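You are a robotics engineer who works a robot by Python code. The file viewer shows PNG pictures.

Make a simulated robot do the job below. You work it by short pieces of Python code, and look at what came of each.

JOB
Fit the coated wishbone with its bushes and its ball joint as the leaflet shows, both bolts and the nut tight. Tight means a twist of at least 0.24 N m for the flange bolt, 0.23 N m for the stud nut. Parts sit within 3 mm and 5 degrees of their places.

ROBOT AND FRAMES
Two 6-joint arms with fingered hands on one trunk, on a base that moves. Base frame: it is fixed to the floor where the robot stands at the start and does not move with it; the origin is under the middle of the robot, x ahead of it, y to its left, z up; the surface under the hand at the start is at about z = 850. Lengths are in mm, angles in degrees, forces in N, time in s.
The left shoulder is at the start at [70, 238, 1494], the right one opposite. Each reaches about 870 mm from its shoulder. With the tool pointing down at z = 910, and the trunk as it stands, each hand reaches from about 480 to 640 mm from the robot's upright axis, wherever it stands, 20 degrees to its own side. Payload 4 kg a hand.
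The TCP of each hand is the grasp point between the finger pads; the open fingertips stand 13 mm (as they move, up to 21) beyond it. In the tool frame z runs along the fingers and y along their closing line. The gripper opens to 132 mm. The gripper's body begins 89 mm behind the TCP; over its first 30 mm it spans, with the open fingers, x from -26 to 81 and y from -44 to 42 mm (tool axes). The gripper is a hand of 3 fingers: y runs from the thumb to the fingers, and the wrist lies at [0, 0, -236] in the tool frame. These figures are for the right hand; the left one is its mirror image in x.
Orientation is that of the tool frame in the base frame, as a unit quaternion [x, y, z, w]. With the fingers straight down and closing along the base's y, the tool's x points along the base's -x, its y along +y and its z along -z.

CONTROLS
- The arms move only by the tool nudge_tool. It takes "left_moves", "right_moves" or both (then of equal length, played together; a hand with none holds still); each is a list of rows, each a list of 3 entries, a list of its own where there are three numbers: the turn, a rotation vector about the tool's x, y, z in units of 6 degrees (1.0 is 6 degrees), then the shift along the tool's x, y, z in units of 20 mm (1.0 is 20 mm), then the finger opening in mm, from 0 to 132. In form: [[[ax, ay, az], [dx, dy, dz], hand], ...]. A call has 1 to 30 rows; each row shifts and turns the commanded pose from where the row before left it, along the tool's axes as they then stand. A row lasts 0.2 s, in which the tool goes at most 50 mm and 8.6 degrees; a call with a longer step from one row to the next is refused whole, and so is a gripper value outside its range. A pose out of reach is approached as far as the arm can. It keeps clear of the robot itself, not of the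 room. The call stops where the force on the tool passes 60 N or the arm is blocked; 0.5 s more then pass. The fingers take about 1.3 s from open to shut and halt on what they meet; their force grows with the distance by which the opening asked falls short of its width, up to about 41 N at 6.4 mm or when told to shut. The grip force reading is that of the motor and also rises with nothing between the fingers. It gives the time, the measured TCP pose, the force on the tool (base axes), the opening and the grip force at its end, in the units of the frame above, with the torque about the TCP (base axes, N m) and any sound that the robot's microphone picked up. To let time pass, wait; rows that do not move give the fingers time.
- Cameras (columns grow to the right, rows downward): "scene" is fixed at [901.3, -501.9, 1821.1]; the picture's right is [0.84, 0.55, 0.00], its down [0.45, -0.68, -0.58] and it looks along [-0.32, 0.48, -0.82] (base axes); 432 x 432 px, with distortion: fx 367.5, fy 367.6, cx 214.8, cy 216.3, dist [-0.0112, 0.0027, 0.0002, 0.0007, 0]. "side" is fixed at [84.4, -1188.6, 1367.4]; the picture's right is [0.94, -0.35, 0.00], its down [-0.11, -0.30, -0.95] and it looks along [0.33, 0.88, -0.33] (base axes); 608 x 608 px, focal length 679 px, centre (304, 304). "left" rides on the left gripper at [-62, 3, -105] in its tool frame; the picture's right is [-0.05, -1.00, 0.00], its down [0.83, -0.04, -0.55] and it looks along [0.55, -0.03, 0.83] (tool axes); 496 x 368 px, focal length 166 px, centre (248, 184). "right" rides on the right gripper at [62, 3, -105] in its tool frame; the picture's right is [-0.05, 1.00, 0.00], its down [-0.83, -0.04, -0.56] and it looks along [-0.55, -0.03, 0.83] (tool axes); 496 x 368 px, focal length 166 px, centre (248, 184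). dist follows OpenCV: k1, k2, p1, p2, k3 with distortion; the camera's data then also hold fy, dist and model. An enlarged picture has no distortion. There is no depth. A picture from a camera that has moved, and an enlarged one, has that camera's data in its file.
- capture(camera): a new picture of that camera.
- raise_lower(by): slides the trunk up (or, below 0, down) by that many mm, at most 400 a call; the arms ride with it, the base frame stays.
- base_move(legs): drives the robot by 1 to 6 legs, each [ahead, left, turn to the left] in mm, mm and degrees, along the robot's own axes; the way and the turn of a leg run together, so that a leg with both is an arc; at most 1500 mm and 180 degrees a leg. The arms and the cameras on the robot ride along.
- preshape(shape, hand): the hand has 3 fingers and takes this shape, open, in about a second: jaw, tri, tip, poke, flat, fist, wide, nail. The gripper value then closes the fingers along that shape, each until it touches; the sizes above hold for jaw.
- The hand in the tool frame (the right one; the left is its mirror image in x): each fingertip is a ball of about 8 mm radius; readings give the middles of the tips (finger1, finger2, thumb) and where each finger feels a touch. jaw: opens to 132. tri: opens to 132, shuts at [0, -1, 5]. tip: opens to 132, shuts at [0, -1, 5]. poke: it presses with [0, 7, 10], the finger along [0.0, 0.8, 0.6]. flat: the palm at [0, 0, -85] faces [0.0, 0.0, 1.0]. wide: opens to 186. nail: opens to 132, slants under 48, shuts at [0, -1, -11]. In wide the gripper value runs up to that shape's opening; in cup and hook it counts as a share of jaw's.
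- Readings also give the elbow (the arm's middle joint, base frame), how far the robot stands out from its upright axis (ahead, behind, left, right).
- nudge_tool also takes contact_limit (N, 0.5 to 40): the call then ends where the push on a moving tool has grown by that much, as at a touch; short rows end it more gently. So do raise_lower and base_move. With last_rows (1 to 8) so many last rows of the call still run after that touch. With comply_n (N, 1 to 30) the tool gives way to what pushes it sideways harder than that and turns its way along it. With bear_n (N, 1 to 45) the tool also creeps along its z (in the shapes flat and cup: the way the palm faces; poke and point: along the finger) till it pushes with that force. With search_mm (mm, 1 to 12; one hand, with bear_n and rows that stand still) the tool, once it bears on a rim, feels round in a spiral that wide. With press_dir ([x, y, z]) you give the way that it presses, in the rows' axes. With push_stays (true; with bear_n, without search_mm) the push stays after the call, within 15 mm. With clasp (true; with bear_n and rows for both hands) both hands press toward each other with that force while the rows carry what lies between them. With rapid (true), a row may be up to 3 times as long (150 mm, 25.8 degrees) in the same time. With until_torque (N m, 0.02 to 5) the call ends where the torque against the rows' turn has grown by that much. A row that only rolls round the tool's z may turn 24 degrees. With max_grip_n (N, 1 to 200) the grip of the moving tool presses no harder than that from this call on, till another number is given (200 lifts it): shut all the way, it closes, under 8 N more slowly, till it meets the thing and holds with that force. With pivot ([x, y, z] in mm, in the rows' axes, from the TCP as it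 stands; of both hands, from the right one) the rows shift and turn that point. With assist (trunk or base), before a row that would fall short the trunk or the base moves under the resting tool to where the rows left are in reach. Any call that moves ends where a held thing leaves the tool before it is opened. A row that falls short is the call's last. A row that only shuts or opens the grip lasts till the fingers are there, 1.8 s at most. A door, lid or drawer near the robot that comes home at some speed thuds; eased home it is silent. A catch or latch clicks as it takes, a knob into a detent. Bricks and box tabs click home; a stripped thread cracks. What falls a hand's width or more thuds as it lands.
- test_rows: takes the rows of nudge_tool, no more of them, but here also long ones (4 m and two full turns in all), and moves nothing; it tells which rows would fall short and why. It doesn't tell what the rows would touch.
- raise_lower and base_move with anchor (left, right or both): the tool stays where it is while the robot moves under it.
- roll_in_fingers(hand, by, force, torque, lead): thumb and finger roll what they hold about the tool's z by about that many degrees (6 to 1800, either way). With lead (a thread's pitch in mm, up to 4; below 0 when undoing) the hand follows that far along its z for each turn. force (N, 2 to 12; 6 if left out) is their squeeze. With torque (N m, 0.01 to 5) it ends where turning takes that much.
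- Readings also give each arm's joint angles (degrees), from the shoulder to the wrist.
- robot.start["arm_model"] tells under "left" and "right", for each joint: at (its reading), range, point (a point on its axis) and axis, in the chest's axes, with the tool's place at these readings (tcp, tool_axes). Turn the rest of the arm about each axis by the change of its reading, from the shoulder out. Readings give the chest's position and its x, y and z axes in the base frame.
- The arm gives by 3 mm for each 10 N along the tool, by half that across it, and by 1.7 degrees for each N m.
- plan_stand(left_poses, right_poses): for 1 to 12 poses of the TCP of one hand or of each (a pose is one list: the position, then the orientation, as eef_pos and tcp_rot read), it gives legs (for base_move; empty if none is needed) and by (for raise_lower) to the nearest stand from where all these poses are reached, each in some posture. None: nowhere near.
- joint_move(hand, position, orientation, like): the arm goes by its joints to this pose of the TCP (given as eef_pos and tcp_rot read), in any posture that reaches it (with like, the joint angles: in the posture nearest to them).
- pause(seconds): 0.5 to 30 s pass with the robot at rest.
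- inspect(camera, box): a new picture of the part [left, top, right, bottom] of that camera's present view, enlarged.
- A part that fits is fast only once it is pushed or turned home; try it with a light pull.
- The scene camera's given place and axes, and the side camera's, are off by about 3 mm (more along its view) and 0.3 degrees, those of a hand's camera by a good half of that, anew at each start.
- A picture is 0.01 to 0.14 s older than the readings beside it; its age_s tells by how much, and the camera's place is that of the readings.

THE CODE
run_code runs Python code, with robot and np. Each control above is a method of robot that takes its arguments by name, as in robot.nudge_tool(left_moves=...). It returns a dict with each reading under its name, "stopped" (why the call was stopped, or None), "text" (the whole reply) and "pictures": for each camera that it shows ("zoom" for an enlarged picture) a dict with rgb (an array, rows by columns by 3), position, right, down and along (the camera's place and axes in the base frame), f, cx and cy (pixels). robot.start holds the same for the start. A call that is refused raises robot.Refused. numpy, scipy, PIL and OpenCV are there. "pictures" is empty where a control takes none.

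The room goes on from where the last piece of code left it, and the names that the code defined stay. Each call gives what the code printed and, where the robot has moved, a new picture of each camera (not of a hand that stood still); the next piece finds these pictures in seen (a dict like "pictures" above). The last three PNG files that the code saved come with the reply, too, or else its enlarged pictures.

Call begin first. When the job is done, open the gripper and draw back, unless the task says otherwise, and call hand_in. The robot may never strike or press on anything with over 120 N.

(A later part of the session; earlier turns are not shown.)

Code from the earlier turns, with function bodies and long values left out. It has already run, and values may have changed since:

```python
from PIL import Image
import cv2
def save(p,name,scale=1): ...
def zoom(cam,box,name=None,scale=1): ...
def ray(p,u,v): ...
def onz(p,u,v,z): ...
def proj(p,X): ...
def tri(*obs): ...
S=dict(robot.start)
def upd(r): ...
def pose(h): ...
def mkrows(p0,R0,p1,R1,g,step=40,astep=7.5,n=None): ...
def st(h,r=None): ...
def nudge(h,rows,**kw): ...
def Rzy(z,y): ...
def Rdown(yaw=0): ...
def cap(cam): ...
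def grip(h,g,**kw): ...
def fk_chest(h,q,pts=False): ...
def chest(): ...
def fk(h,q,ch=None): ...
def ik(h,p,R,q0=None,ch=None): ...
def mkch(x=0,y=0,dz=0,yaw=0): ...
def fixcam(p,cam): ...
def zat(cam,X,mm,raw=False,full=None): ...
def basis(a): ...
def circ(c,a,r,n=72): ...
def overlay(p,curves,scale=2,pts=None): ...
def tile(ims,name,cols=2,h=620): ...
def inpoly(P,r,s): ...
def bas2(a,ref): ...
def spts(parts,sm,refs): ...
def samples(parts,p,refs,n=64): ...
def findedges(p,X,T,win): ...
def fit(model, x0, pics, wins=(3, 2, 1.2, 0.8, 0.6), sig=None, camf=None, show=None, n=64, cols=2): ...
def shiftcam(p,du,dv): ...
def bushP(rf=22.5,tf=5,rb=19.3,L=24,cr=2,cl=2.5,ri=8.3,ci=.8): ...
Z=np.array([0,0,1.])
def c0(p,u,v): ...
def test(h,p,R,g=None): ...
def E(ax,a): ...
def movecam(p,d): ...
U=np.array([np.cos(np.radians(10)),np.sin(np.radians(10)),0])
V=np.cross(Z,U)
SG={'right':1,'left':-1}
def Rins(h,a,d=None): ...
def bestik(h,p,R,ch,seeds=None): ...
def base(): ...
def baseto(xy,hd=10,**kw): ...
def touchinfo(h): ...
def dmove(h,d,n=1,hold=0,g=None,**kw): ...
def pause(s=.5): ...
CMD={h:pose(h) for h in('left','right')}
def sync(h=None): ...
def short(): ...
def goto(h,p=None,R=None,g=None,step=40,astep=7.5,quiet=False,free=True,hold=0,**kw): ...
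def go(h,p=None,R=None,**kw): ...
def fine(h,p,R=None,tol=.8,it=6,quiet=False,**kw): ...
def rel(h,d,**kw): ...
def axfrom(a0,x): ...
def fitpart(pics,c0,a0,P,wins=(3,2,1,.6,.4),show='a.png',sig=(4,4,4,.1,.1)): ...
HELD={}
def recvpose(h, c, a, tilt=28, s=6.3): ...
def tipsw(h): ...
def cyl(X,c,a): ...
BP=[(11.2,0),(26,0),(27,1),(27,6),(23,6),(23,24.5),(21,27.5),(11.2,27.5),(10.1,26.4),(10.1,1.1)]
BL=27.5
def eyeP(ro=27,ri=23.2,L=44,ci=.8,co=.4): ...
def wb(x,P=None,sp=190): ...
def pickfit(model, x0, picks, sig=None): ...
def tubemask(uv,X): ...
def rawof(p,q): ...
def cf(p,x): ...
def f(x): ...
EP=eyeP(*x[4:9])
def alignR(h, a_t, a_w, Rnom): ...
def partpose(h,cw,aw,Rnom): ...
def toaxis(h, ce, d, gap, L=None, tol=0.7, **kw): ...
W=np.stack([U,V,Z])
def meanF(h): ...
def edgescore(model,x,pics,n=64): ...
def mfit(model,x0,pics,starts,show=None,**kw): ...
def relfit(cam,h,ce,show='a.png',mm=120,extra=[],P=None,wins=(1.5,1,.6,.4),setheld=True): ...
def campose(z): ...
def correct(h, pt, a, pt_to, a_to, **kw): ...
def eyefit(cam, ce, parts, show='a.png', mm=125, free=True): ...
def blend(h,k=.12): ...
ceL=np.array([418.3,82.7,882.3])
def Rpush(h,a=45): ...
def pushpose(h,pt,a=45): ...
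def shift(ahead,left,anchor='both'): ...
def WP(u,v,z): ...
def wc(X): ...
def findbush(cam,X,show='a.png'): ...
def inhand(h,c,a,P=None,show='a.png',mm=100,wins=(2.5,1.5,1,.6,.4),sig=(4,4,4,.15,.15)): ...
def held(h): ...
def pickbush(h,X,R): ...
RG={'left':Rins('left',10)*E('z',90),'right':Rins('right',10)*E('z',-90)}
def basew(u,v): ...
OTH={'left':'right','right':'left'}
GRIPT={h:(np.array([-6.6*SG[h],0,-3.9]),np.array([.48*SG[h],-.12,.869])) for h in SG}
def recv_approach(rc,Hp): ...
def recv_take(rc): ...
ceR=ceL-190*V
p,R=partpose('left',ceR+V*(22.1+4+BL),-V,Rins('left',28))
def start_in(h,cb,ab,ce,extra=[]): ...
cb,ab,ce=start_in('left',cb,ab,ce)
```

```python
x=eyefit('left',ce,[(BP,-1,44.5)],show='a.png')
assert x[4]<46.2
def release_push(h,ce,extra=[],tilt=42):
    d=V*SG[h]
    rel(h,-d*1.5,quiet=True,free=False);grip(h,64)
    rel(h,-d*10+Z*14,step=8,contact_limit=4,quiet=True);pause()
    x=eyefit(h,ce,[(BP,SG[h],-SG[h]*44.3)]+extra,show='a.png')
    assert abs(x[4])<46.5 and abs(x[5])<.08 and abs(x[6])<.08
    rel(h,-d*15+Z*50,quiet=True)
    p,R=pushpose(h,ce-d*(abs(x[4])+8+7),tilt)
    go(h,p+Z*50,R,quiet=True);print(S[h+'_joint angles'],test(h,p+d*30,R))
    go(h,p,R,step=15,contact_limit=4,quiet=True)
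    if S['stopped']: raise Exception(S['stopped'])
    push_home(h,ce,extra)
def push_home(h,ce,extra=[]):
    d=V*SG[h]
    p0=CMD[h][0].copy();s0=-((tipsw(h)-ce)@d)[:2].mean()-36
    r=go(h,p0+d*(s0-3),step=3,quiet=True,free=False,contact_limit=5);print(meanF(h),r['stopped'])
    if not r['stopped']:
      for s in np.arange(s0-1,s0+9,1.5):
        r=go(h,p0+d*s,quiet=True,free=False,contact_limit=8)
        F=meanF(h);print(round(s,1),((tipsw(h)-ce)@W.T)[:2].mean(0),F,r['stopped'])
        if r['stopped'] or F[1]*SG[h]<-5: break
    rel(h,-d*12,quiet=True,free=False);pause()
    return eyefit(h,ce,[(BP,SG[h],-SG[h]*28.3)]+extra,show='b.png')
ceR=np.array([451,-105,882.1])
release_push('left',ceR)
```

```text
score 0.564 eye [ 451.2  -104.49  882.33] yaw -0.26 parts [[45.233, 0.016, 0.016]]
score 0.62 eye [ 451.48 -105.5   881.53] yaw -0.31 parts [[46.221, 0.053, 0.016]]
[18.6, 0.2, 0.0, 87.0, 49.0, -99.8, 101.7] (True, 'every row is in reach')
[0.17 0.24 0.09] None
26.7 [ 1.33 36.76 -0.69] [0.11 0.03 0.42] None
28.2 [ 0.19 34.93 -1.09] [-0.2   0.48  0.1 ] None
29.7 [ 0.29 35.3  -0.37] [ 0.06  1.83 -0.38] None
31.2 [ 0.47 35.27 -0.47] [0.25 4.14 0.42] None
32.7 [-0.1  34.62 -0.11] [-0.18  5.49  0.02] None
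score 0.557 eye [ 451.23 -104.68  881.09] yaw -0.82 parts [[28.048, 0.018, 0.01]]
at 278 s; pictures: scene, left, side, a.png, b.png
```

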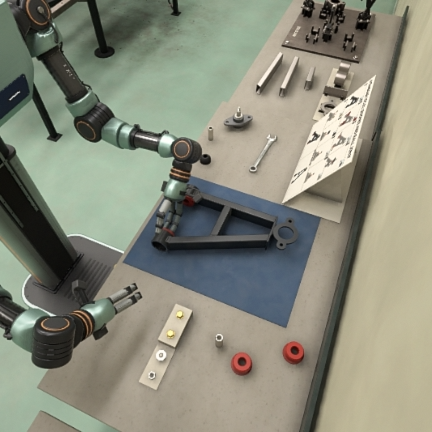

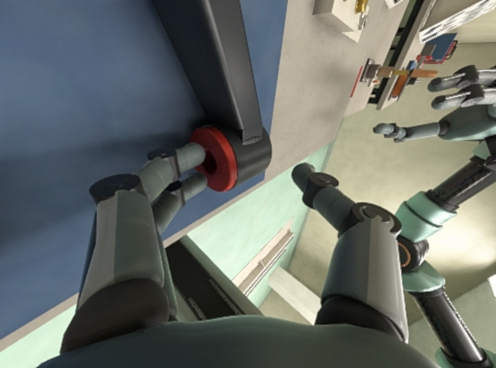

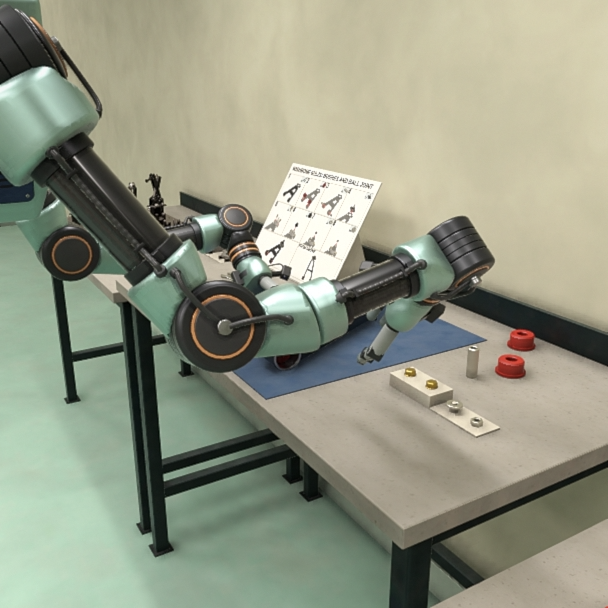

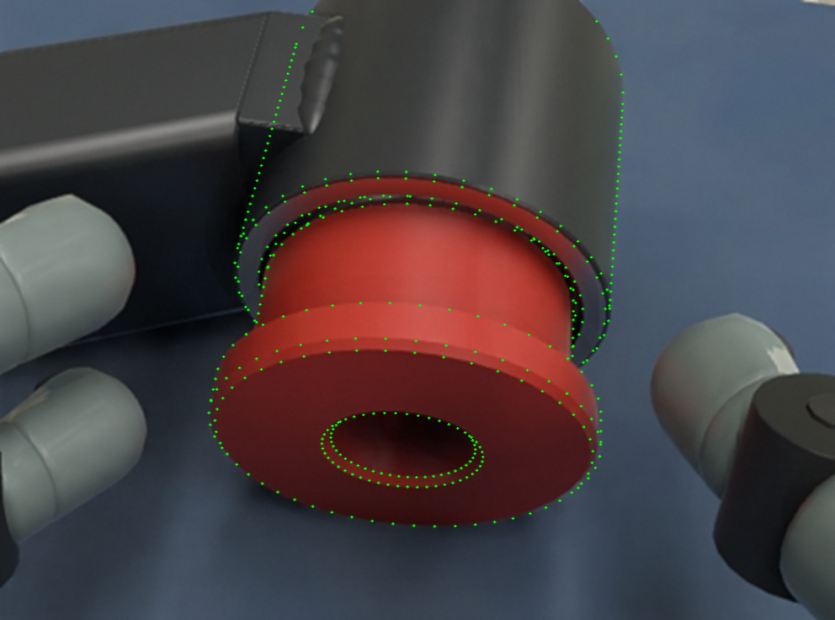

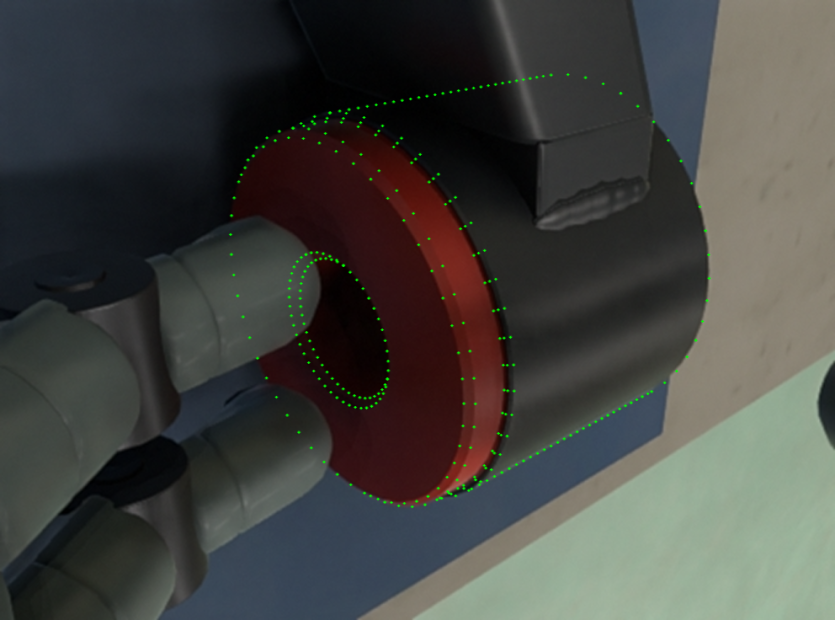

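```python
rel('left',V*15+Z*55,quiet=True)
go('left',WP(0,110,120),Rins('left',35),quiet=True)
pause()
def grid(p,pts,name=None,scale=2,labels=None):
    im=overlay(p,[],scale)
    for i,X in enumerate(pts):
        u,v=proj(p,X);cv2.circle(im,(int(u*scale),int(v*scale)),3,(0,255,0),-1)
        if labels: cv2.putText(im,str(labels[i]),(int(u*scale)+4,int(v*scale)),0,.5,(255,255,0),1)
    if name: Image.fromarray(im).save(name)
    return im
b,hd=base()
pts=[b+U*du+Z*z for z in(500,850) for du in(-100,0,100,200)];lab=[f'{du}' for z in(500,850) for du in(-100,0,100,200)]
grid(cap('scene'),pts,'a.png',2.5,lab);grid(cap('left'),pts,'b.png',2.5,lab)
Bp=np.array([827.3,-270.3,850]);Cp=np.array([923.3,-175.6,850]);print(wc(Bp),wc(Cp),wc([754,-258,900]))
for X in(Bp,Cp):
  for t in(0,15):
    R=E('z',10)*E('y',-t)*Rdown(0)
    print(robot.plan_stand(right_poses=[list(X+Z*24)+list(R.as_quat()),list(X+Z*70)+list(R.as_quat())])['text'])
```

```text
[ 342.47 -322.67  -32.  ] [ 453.46 -246.08  -32.  ] [ 272.42 -297.83   18.  ]
legs: [[375.0, 0.0, 0.0]]
by: 0.0
legs: [[300.0, 0.0, 0.0]]
by: 0.0
legs: [[450.0, 75.0, 0.0]]
by: 0.0
legs: [[375.0, 75.0, 0.0]]
by: -100.0
at 283 s; pictures: scene, left, side, a.png, b.png
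```

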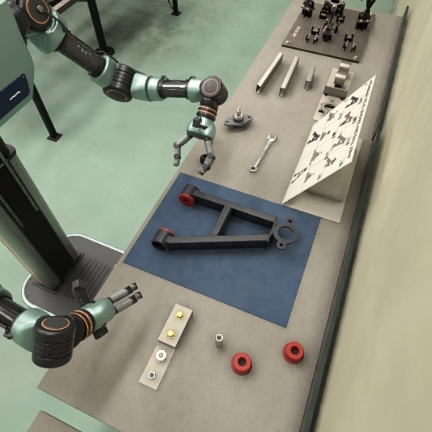

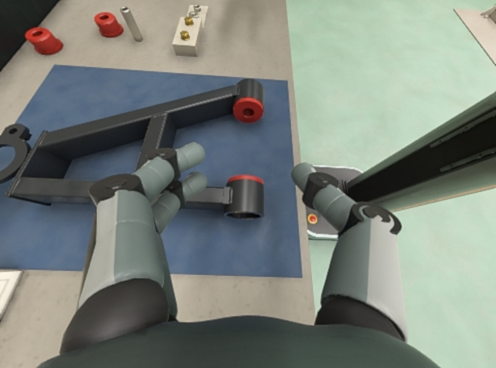

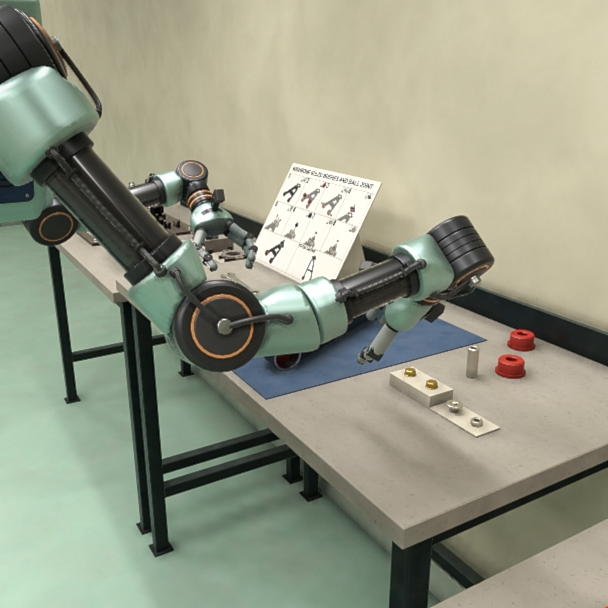

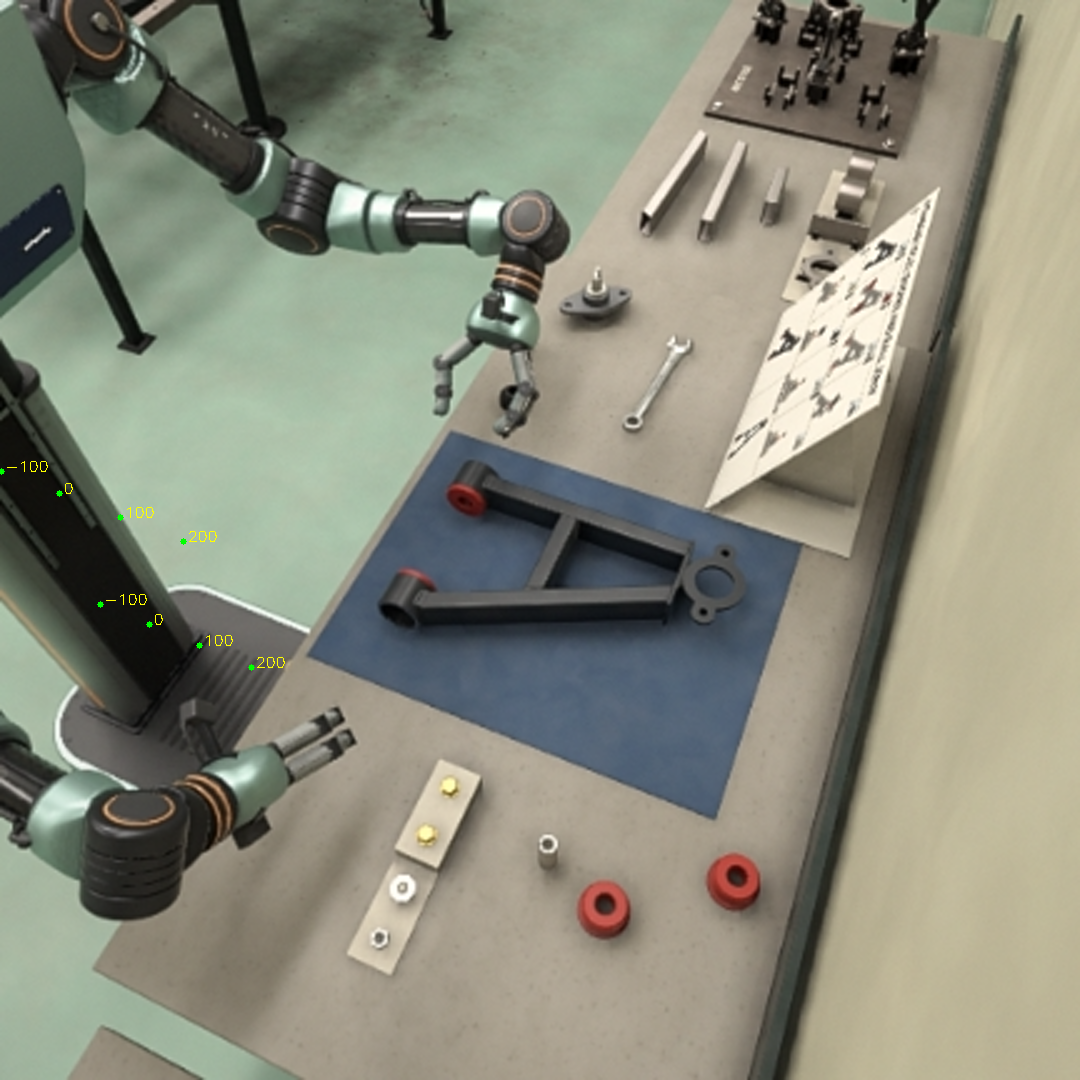

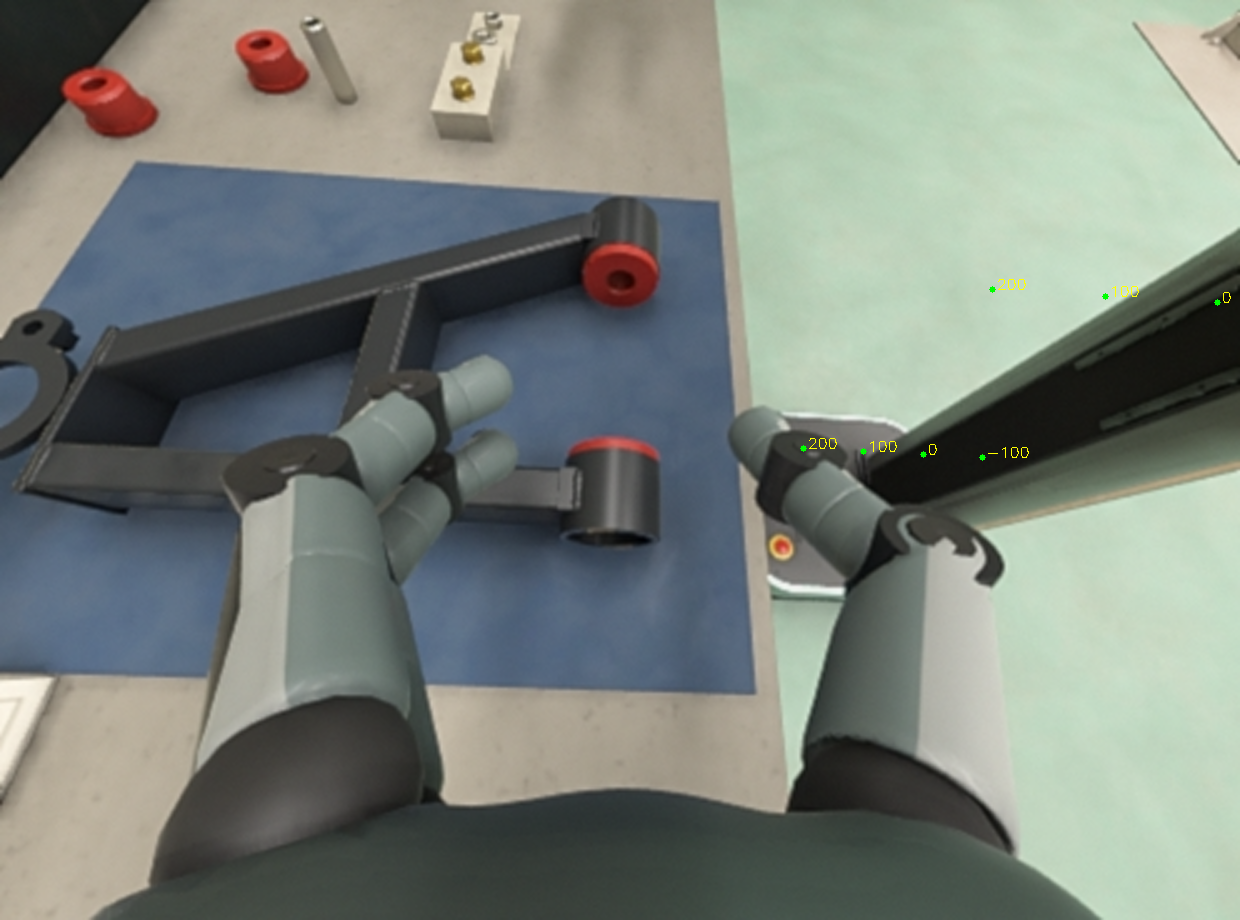

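```python
go('right',WP(20,-340,110),Rins('right',70)*E('z',-90),quiet=True,g=70)
go('left',WP(-30,100,130),Rins('left',35),quiet=True)
basew(-380,-40);print(wc(pose('left')[0]),wc(pose('right')[0]))
r=upd(robot.base_move(legs=[[180,0,0]],anchor='left'));print(r['stopped'],S['robot x, y, heading']);pause();sync()
print(wc(pose('left')[0]),wc(pose('right')[0]),S['left_elbow'],S['left_joint angles'])
RC=E('z',10)*E('y',-10)*Rdown(0)
go('right',Cp+Z*80-U*10,RC);print(S['right_joint angles'],test('right',Cp+Z*24,RC))
pause();Cp=findbush('right',np.array([921,-179,850.]))
```

```text
base [67.9, -122.1, 9.6] None [72.0, -118.5, 1366.8]
[110.51 171.21 131.  ] [ 159.98 -268.66  110.  ]
None [252.1, -87.5, 9.5]
[113.83 171.64 129.8 ] [ 343.18 -270.3   110.8 ] [203.5, 456.1, 1276.7] [-33.6, 73.4, 0.0, 121.7, 119.0, -52.0, 0.7]
right t 294.5 p [ 915.3 -178.2  929.7] z [ 0.17  0.03 -0.98] y [-0.17  0.98  0.  ] F [0.1, 0.0, 0.0] T [0.0, 0.01, 0.02] gap 69.6 gf 0.0 stop None
   err [ 1.85 -0.86 -0.3 ] 0.27
[36.3, -4.5, 0.0, 65.9, -3.8, -92.3, -88.6] (True, 'every row is in reach')
score 0.589 [ 924.82 -178.35  851.36]
at 295 s; pictures: scene, right, left, side, a.png
```

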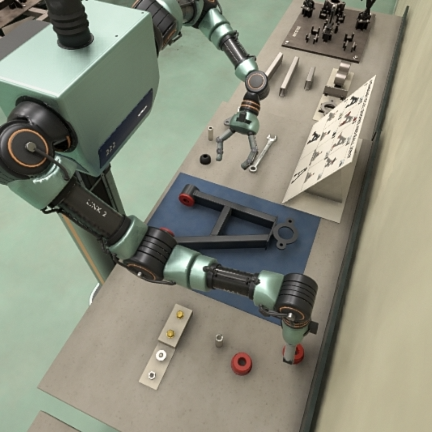

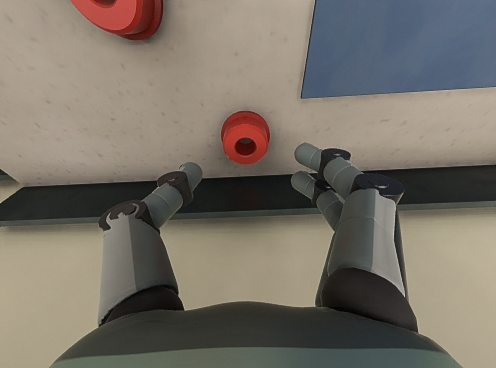

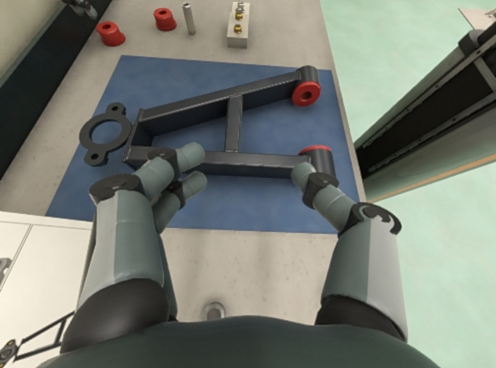

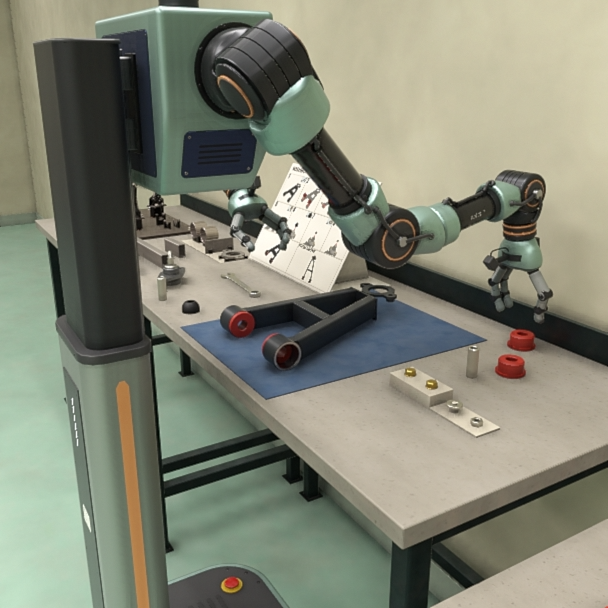

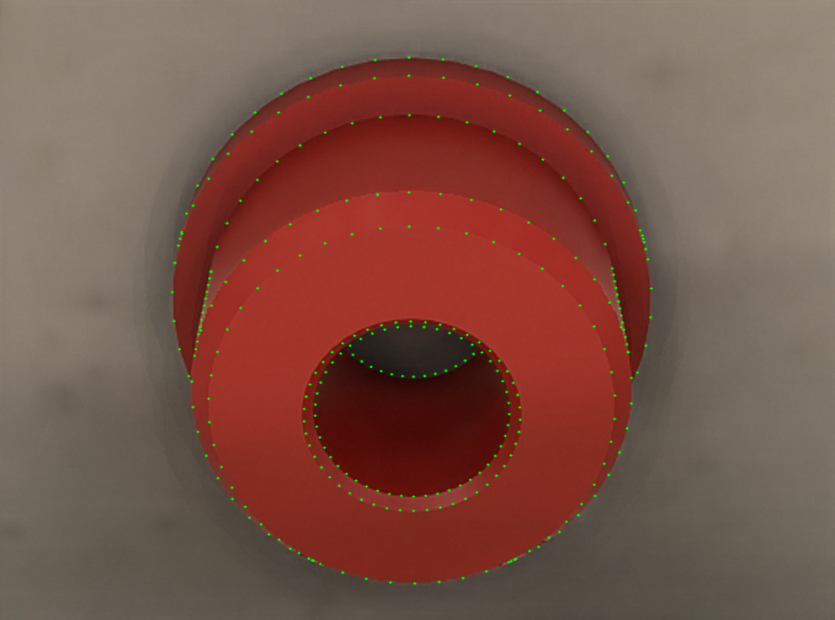

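```python
Cp=np.array([924.5,-178.3,850])
go('right',Cp+Z*65,Rdown(10));print(test('right',Cp+Z*24,Rdown(10)))
pickbush('right',Cp,Rdown(10))
go('right',WP(350,-250,100),Rdown(10),quiet=True)
r=upd(robot.base_move(legs=[[-170,0,0]],anchor='left'));pause();sync()
basew(-520,20);print(wc(pose('left')[0]),wc(pose('right')[0]))
go('right',WP(30,-150,100),Rins('right',45)*E('z',-90),quiet=True)
go('left',WP(35,150,110),Rins('left',20),quiet=True)
recv_approach('left',WP(35,10,105))
```

```text
right t 296.5 p [ 926.2 -178.3  915.2] z [-0. -0. -1.] y [-0.17  0.98  0.  ] F [0.4, 0.6, -1.4] T [0.05, -0.02, -0.01] gap 69.6 gf 0.0 stop None
   err [1.7 0.  0.2] 0.25
(True, 'every row is in reach')
['right_fingertips: [[12.5, 29.5, 5.6], [-11.8, 27.5, 5.6], [-0.1, -27.2, 4.0]]', 'right_touch: [[9.9, 22.8, 4.6], [-9.7, 22.1, 5.0], [0.7, -20.7, 4.1]]'] []
score 0.707 in hand [ 1.92  1.99 21.98] [ 0.01  0.02 -1.  ] tips(s,r) [17.  29.1 16.8 28.7 17.4 29.6] gap 38.4
Traceback (most recent call last):
  File "code51", line 5, in <module>
    go('right',WP(350,-250,100),Rdown(10),quiet=True)
    ~~^^^^^^^^^^^^^^^^^^^^^^^^^^^^^^^^^^^^^^^^^^^^^^^
  File "code22", line 29, in go
    if not ok: raise Exception(t)
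               ^^^^^^^^^^^^^^^^^^
Exception: right hand would fall short: row 4 (row 4: joint 5 at its end (1 is at the shoulder); short by 12.0 mm and 0.0 degrees; the last pose is in reach with the trunk moved by 50.0 mm; with assist the robot looks for a place from which the rows are in reach)
at 303 s; pictures: scene, right, side, a.png
```

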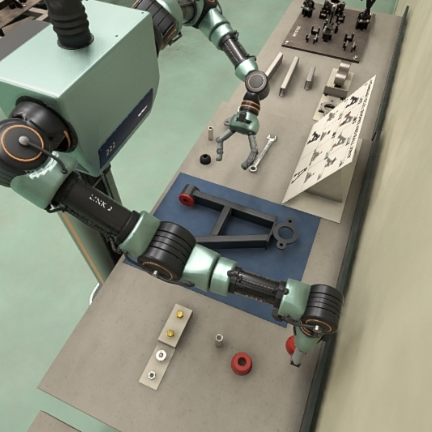

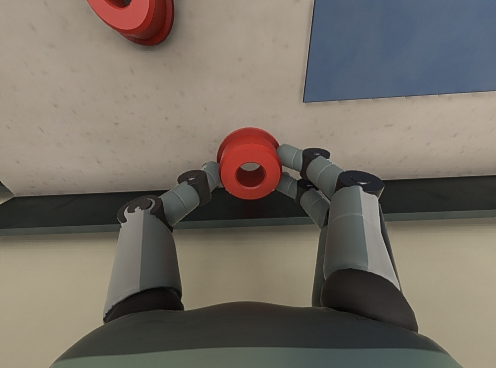

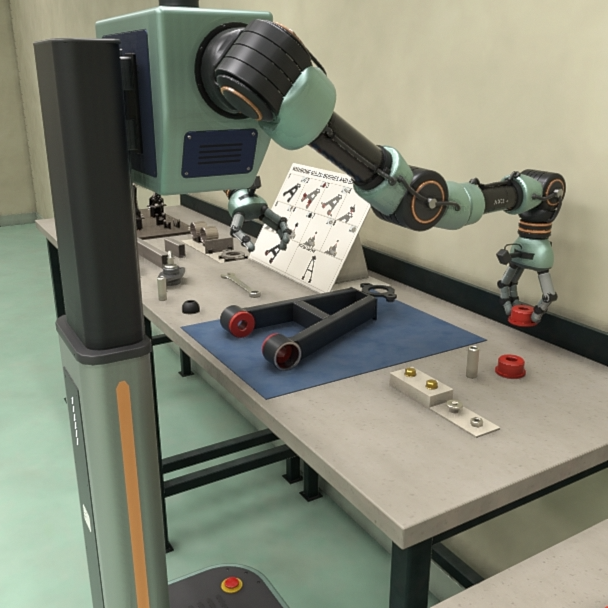

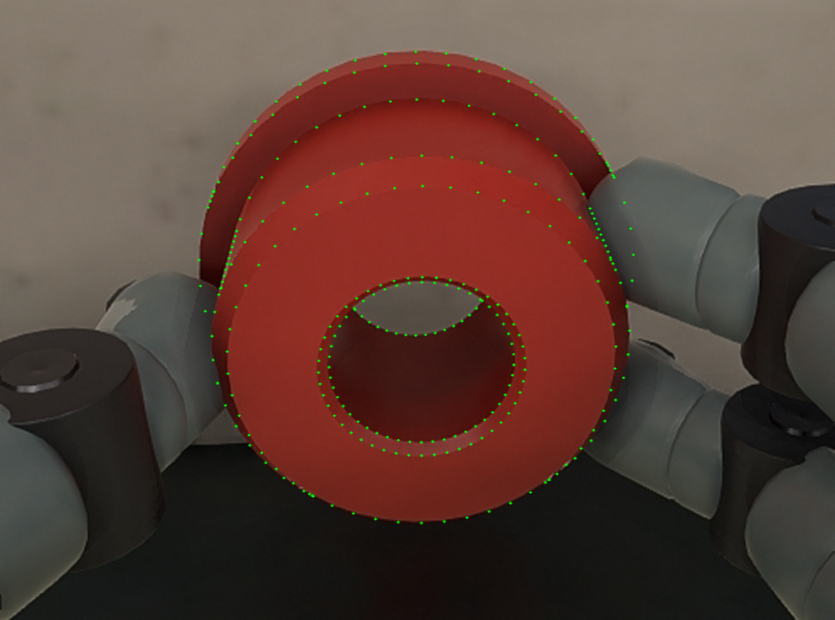

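```python
go('right',WP(390,-230,100),RC,quiet=True)
r=upd(robot.base_move(legs=[[-170,0,0]],anchor='left'));pause();sync()
basew(-520,20);print(wc(pose('left')[0]),wc(pose('right')[0]))
go('right',WP(30,-150,100),Rins('right',45)*E('z',-90),quiet=True)
go('left',WP(35,150,110),Rins('left',20),quiet=True)
recv_approach('left',WP(35,10,105))
```

```text
base [-80.7, -83.7, 9.2] None [-81.2, -81.1, 1366.4]
[-43.48 233.7  130.5 ] [  61.07 -169.07  100.1 ]
score 0.642 score 0.678 [ 5.73  0.68 -5.09] [-0.48 -0.12  0.87]
score 0.676 [ 6.1   0.05 -3.11] [-0.48 -0.11  0.87] [11.67 42.11 -1.18 40.21 13.36 38.91]
at 324 s; pictures: scene, right, left, side, a.png
```

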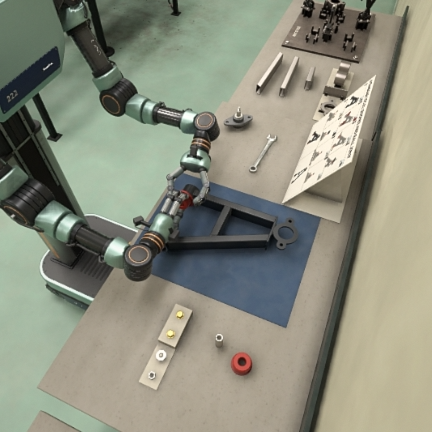

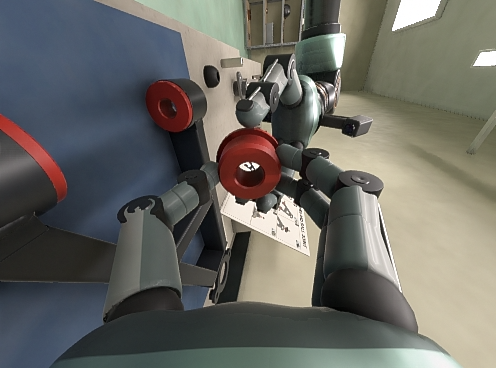

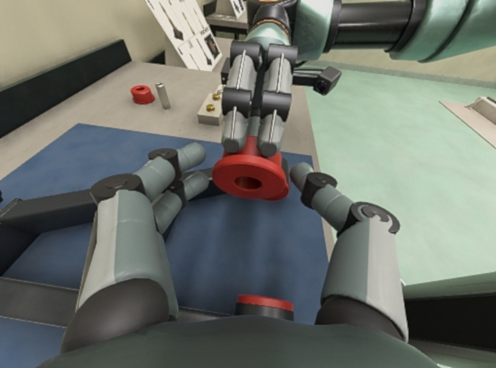

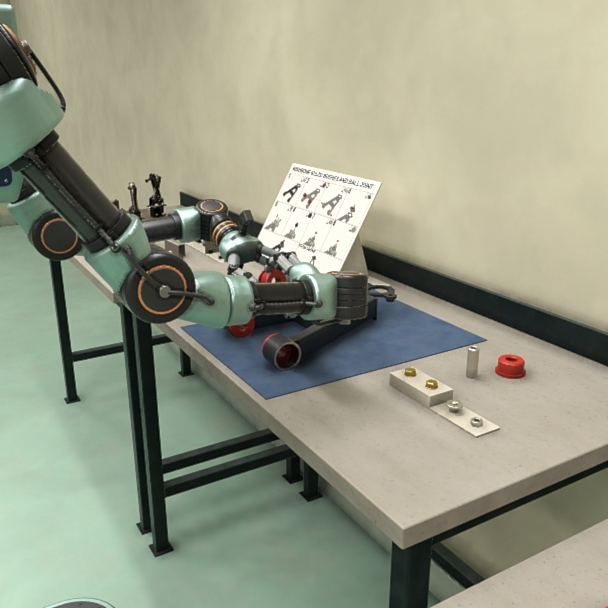

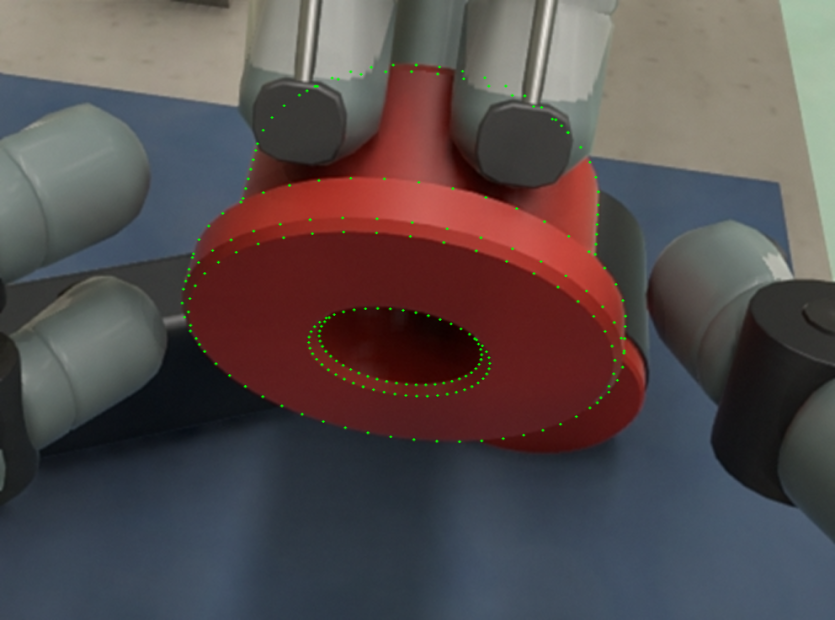

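```python
def relfit(cam,h,ce,show='a.png',mm=120,extra=[],P=None,wins=(1.5,1,.6,.4),setheld=True):
    P=P or BP;L=max(s for r,s in P)
    c,a=held(h);z=zat(cam,(c+a*L*.3+ce)/2,mm)
    if cam==h:
        p,R=campose(z);c=p+R.apply(HELD[h][0]);a=R.apply(HELD[h][1])
    def m(x,i): return [(x[:3],axfrom(a,x[3:5]),P),(x[5:8],E('z',x[8]).apply(V),EP)]+[(x[5:8]+V*o,V*s,PP) for PP,s,o in extra]
    sig=[3,3,3,.1,.1,3,3,2,.5];dn=np.array(z['down']);rt=np.array(z['right'])
    x=mfit(m,np.r_[c,0,0,ce,0],[z],[np.r_[d,0,0,0,0,0,0] for d in(0*dn,1.5*dn,-1.5*dn,1.5*rt,-1.5*rt)],wins=wins,sig=sig,n=48)
    x=mfit(m,x,[z],[np.r_[np.zeros(5),d,0] for d in(0*dn,1.5*dn,-1.5*dn,1.5*rt,-1.5*rt)],wins=wins,sig=sig,show=show,n=48)
    cb,ab,ce2=x[:3],axfrom(a,x[3:5]),x[5:8]
    print('\n',cam,'nose-eye centre (u,v,z)',W@(cb+ab*L-ce2),'axis',(W@ab).round(3),'eye',ce2,'yaw',x[8].round(2),'part shift',cb-c)
    if setheld and cam==h:
        HELD[h]=(R.inv().apply(cb-p),R.inv().apply(ab));print(' held',HELD[h],'tips',cyl(np.array(S[h+'_fingertips']),*HELD[h]).ravel())
    return cb,ab,ce2
rel('left',held('left')[1]*1.0,quiet=True,free=False)
HELD['left']=GRIPT['left']
recv_take('left')
go('right',WP(30,-230,105),Rins('right',45)*E('z',-45),quiet=True)
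p,R=partpose('left',ceL+V*(22.1+4+BL),-V,Rins('left',28))
go('left',p+Z*70,R,quiet=True);print(S['left_joint angles'],test('left',p,R),S['left_elbow'])
go('left',p+Z*3,R,step=10,contact_limit=3);pause()
INL=[(BP,1,-28.3)];INR=[(BP,-1,28.3)]
cb,ab,ce=relfit('left','left',ceL,'b.png',extra=INL)
```

```text
['left_fingertips: [[-11.8, 24.7, 5.9], [11.4, 31.7, 4.9], [0.2, -33.2, 4.3]]', 'left_touch: [[-9.2, 19.0, 5.4], [10.2, 25.2, 3.4], [1.7, -25.7, 2.1]]'] []
left t 325.9 p [465.7  -5.6 991.3] z [ 0.26 -0.91 -0.32] y [ 0.96  0.28 -0.02] F [0.5, -0.1, 0.0] T [-0.02, 0.0, -0.01] gap 43.8 gf 6.6 stop None
score 0.683 in hand [ 7.5   0.09 -4.49] [-0.47 -0.12  0.87] tips(s,r) [14.6 29.   2.4 32.6 14.6 28.9] gap 41.4
['left_fingertips: [[-12.2, 24.1, 5.0], [11.8, 31.1, 4.9], [-0.2, -30.2, 3.8]]', 'left_touch: [[-9.2, 18.6, 5.1], [10.1, 25.2, 4.4], [2.7, -23.9, 3.7]]'] []
[14.3, 13.5, 0.0, 80.5, 74.3, -87.5, 6.9] (True, 'every row is in reach') [38.2, 253.9, 1071.1]
left t 336.1 p [410.5 128.7 888.5] z [ 0.26 -0.84 -0.48] y [ 0.96  0.29 -0.  ] F [0.4, 0.1, -1.2] T [-0.01, -0.01, 0.01] gap 41.8 gf 10.2 stop None
   err [-0.61  0.43 -1.27] 0.14
score 0.63 score 0.629 
 left nose-eye centre (u,v,z) [ 1.09 27.13  2.56] axis [ 0.01 -1.    0.01] eye [417.79  82.94 881.02] yaw -0.05 part shift [-0.67  0.17  0.28]
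 held (array([ 7.43, -0.5 , -4.94]), array([-0.48, -0.11,  0.87])) tips [15.34 29.22  2.71 32.   14.75 28.78]
at 337 s; pictures: scene, right, left, side, a.png, b.png
```

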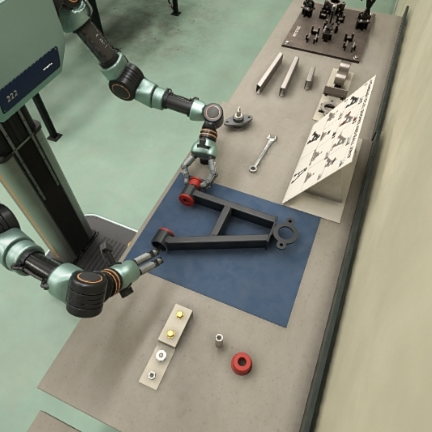

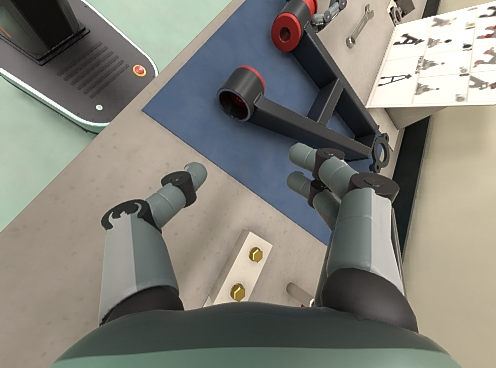

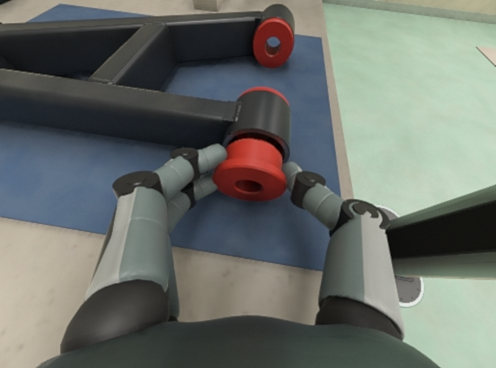

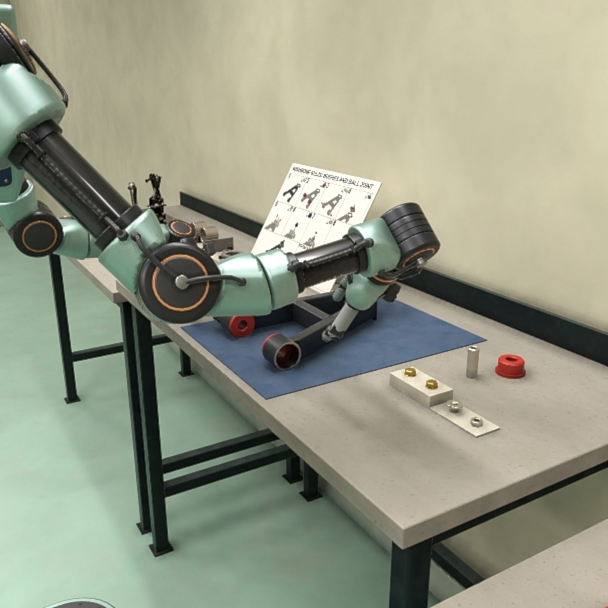

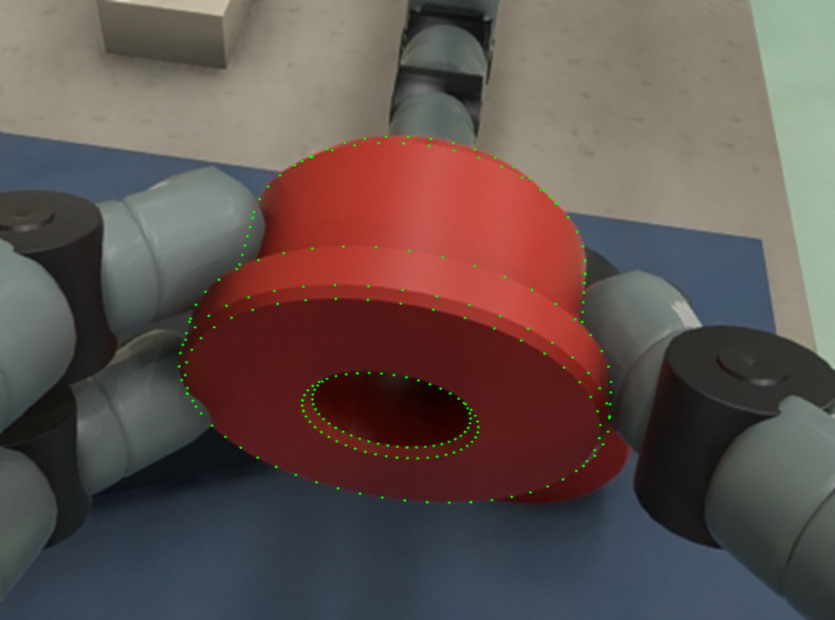

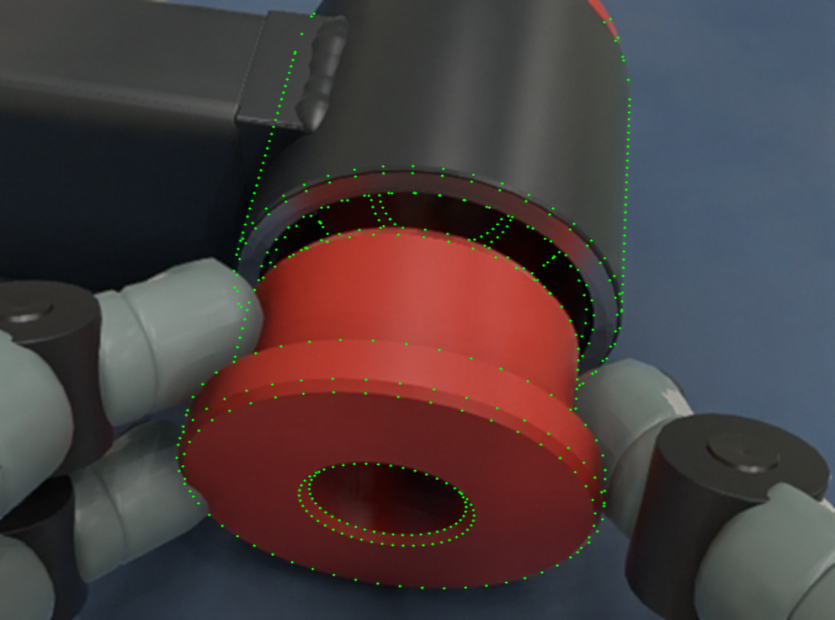

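```python
cb,ab,ce=start_in('left',cb,ab,ce,INL)
```

```text
3 [ 0.39  0.1  -0.39] None 41.8
5 [-0.49  1.11 -0.29] None 41.8
6.5 [0.34 2.48 0.28] None 41.9
score 0.61 score 0.603 
 left nose-eye centre (u,v,z) [ 0.25 17.63  0.82] axis [ 0.01 -1.    0.04] eye [417.52  81.92 880.79] yaw 0.03 part shift [-0.11  0.03 -0.84]
 held (array([ 8.19, -0.59, -4.59]), array([-0.51, -0.11,  0.85])) tips [15.26 28.68  2.71 31.9  14.68 28.81]
at 340 s; pictures: scene, left, side, b.png
```

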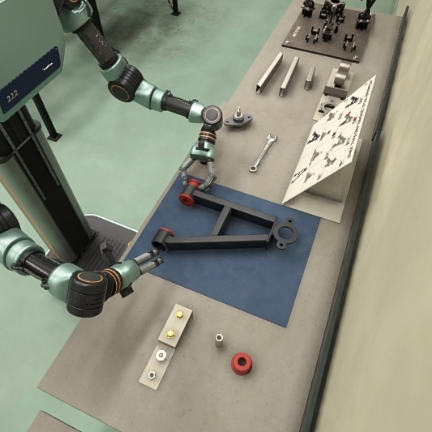

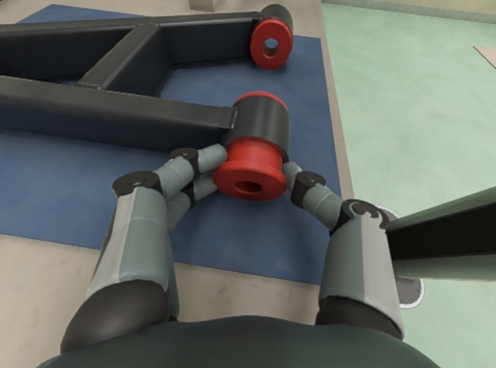

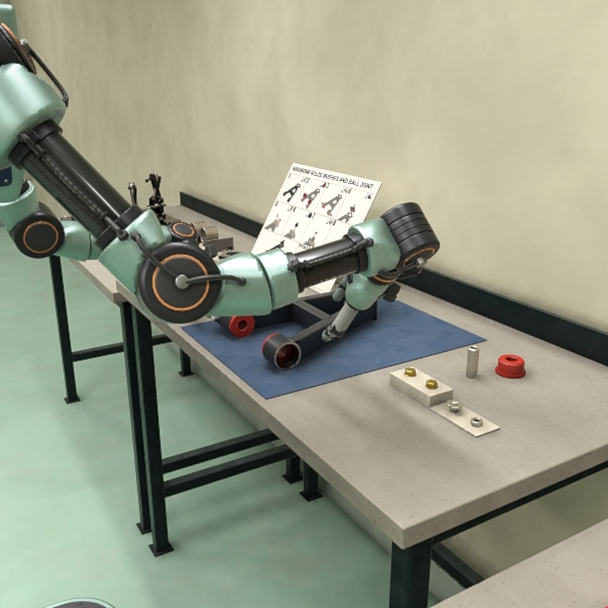

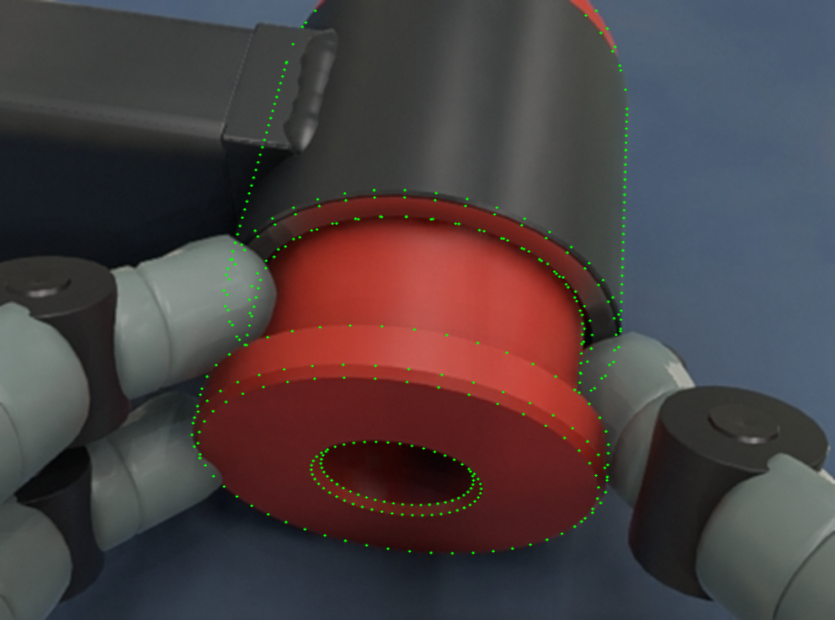

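```python
def release_push(h,ce,extra=[],tilt=42):
    d=V*SG[h]
    rel(h,-d*.5,quiet=True,free=False);grip(h,64)
    rel(h,-d*10+Z*14,step=8,contact_limit=4,quiet=True);pause()
    x=eyefit(h,ce,[(BP,SG[h],-SG[h]*45)]+extra,show='a.png')
    assert abs(x[4])<47 and abs(x[5])<.08 and abs(x[6])<.08
    rel(h,-d*15+Z*50,quiet=True)
    p,R=pushpose(h,ce-d*(abs(x[4])+8+7),tilt)
    go(h,p+Z*50,R,quiet=True);print(S[h+'_joint angles'],test(h,p+d*30,R))
    go(h,p,R,step=15,contact_limit=4,quiet=True)
    if S['stopped']: raise Exception(S['stopped'])
    return push_home(h,ce,extra)
ceL=np.array([417.9,82.5,881.8])
release_push('left',ceL,INL)
```

```text
score 0.667 eye [417.91  82.28 881.35] yaw -0.11 parts [[44.675, 0.022, 0.03], [-27.747, -0.016, 0.009]]
[19.2, 8.4, 0.0, 85.0, 56.7, -99.6, 100.3] (True, 'every row is in reach')
[ 0.25  0.2  -0.11] None
24.2 [ 0.04 34.69 -0.72] [0.   0.87 0.15] None
25.7 [ 0.47 34.37 -1.52] [-0.09  1.47  0.14] None
27.2 [ 0.29 33.53 -1.6 ] [0.26 3.4  0.37] None
28.7 [ 0.67 34.51 -1.68] [ 0.12  3.95 -0.54] None
30.2 [ 0.21 34.   -1.25] [0.2  6.68 1.58] None
score 0.586 eye [417.96  80.93 881.12] yaw -0.63 parts [[28.12, 0.016, 0.009], [-27.834, 0.005, -0.0]]
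at 359 s; pictures: scene, left, side, a.png, b.png
```

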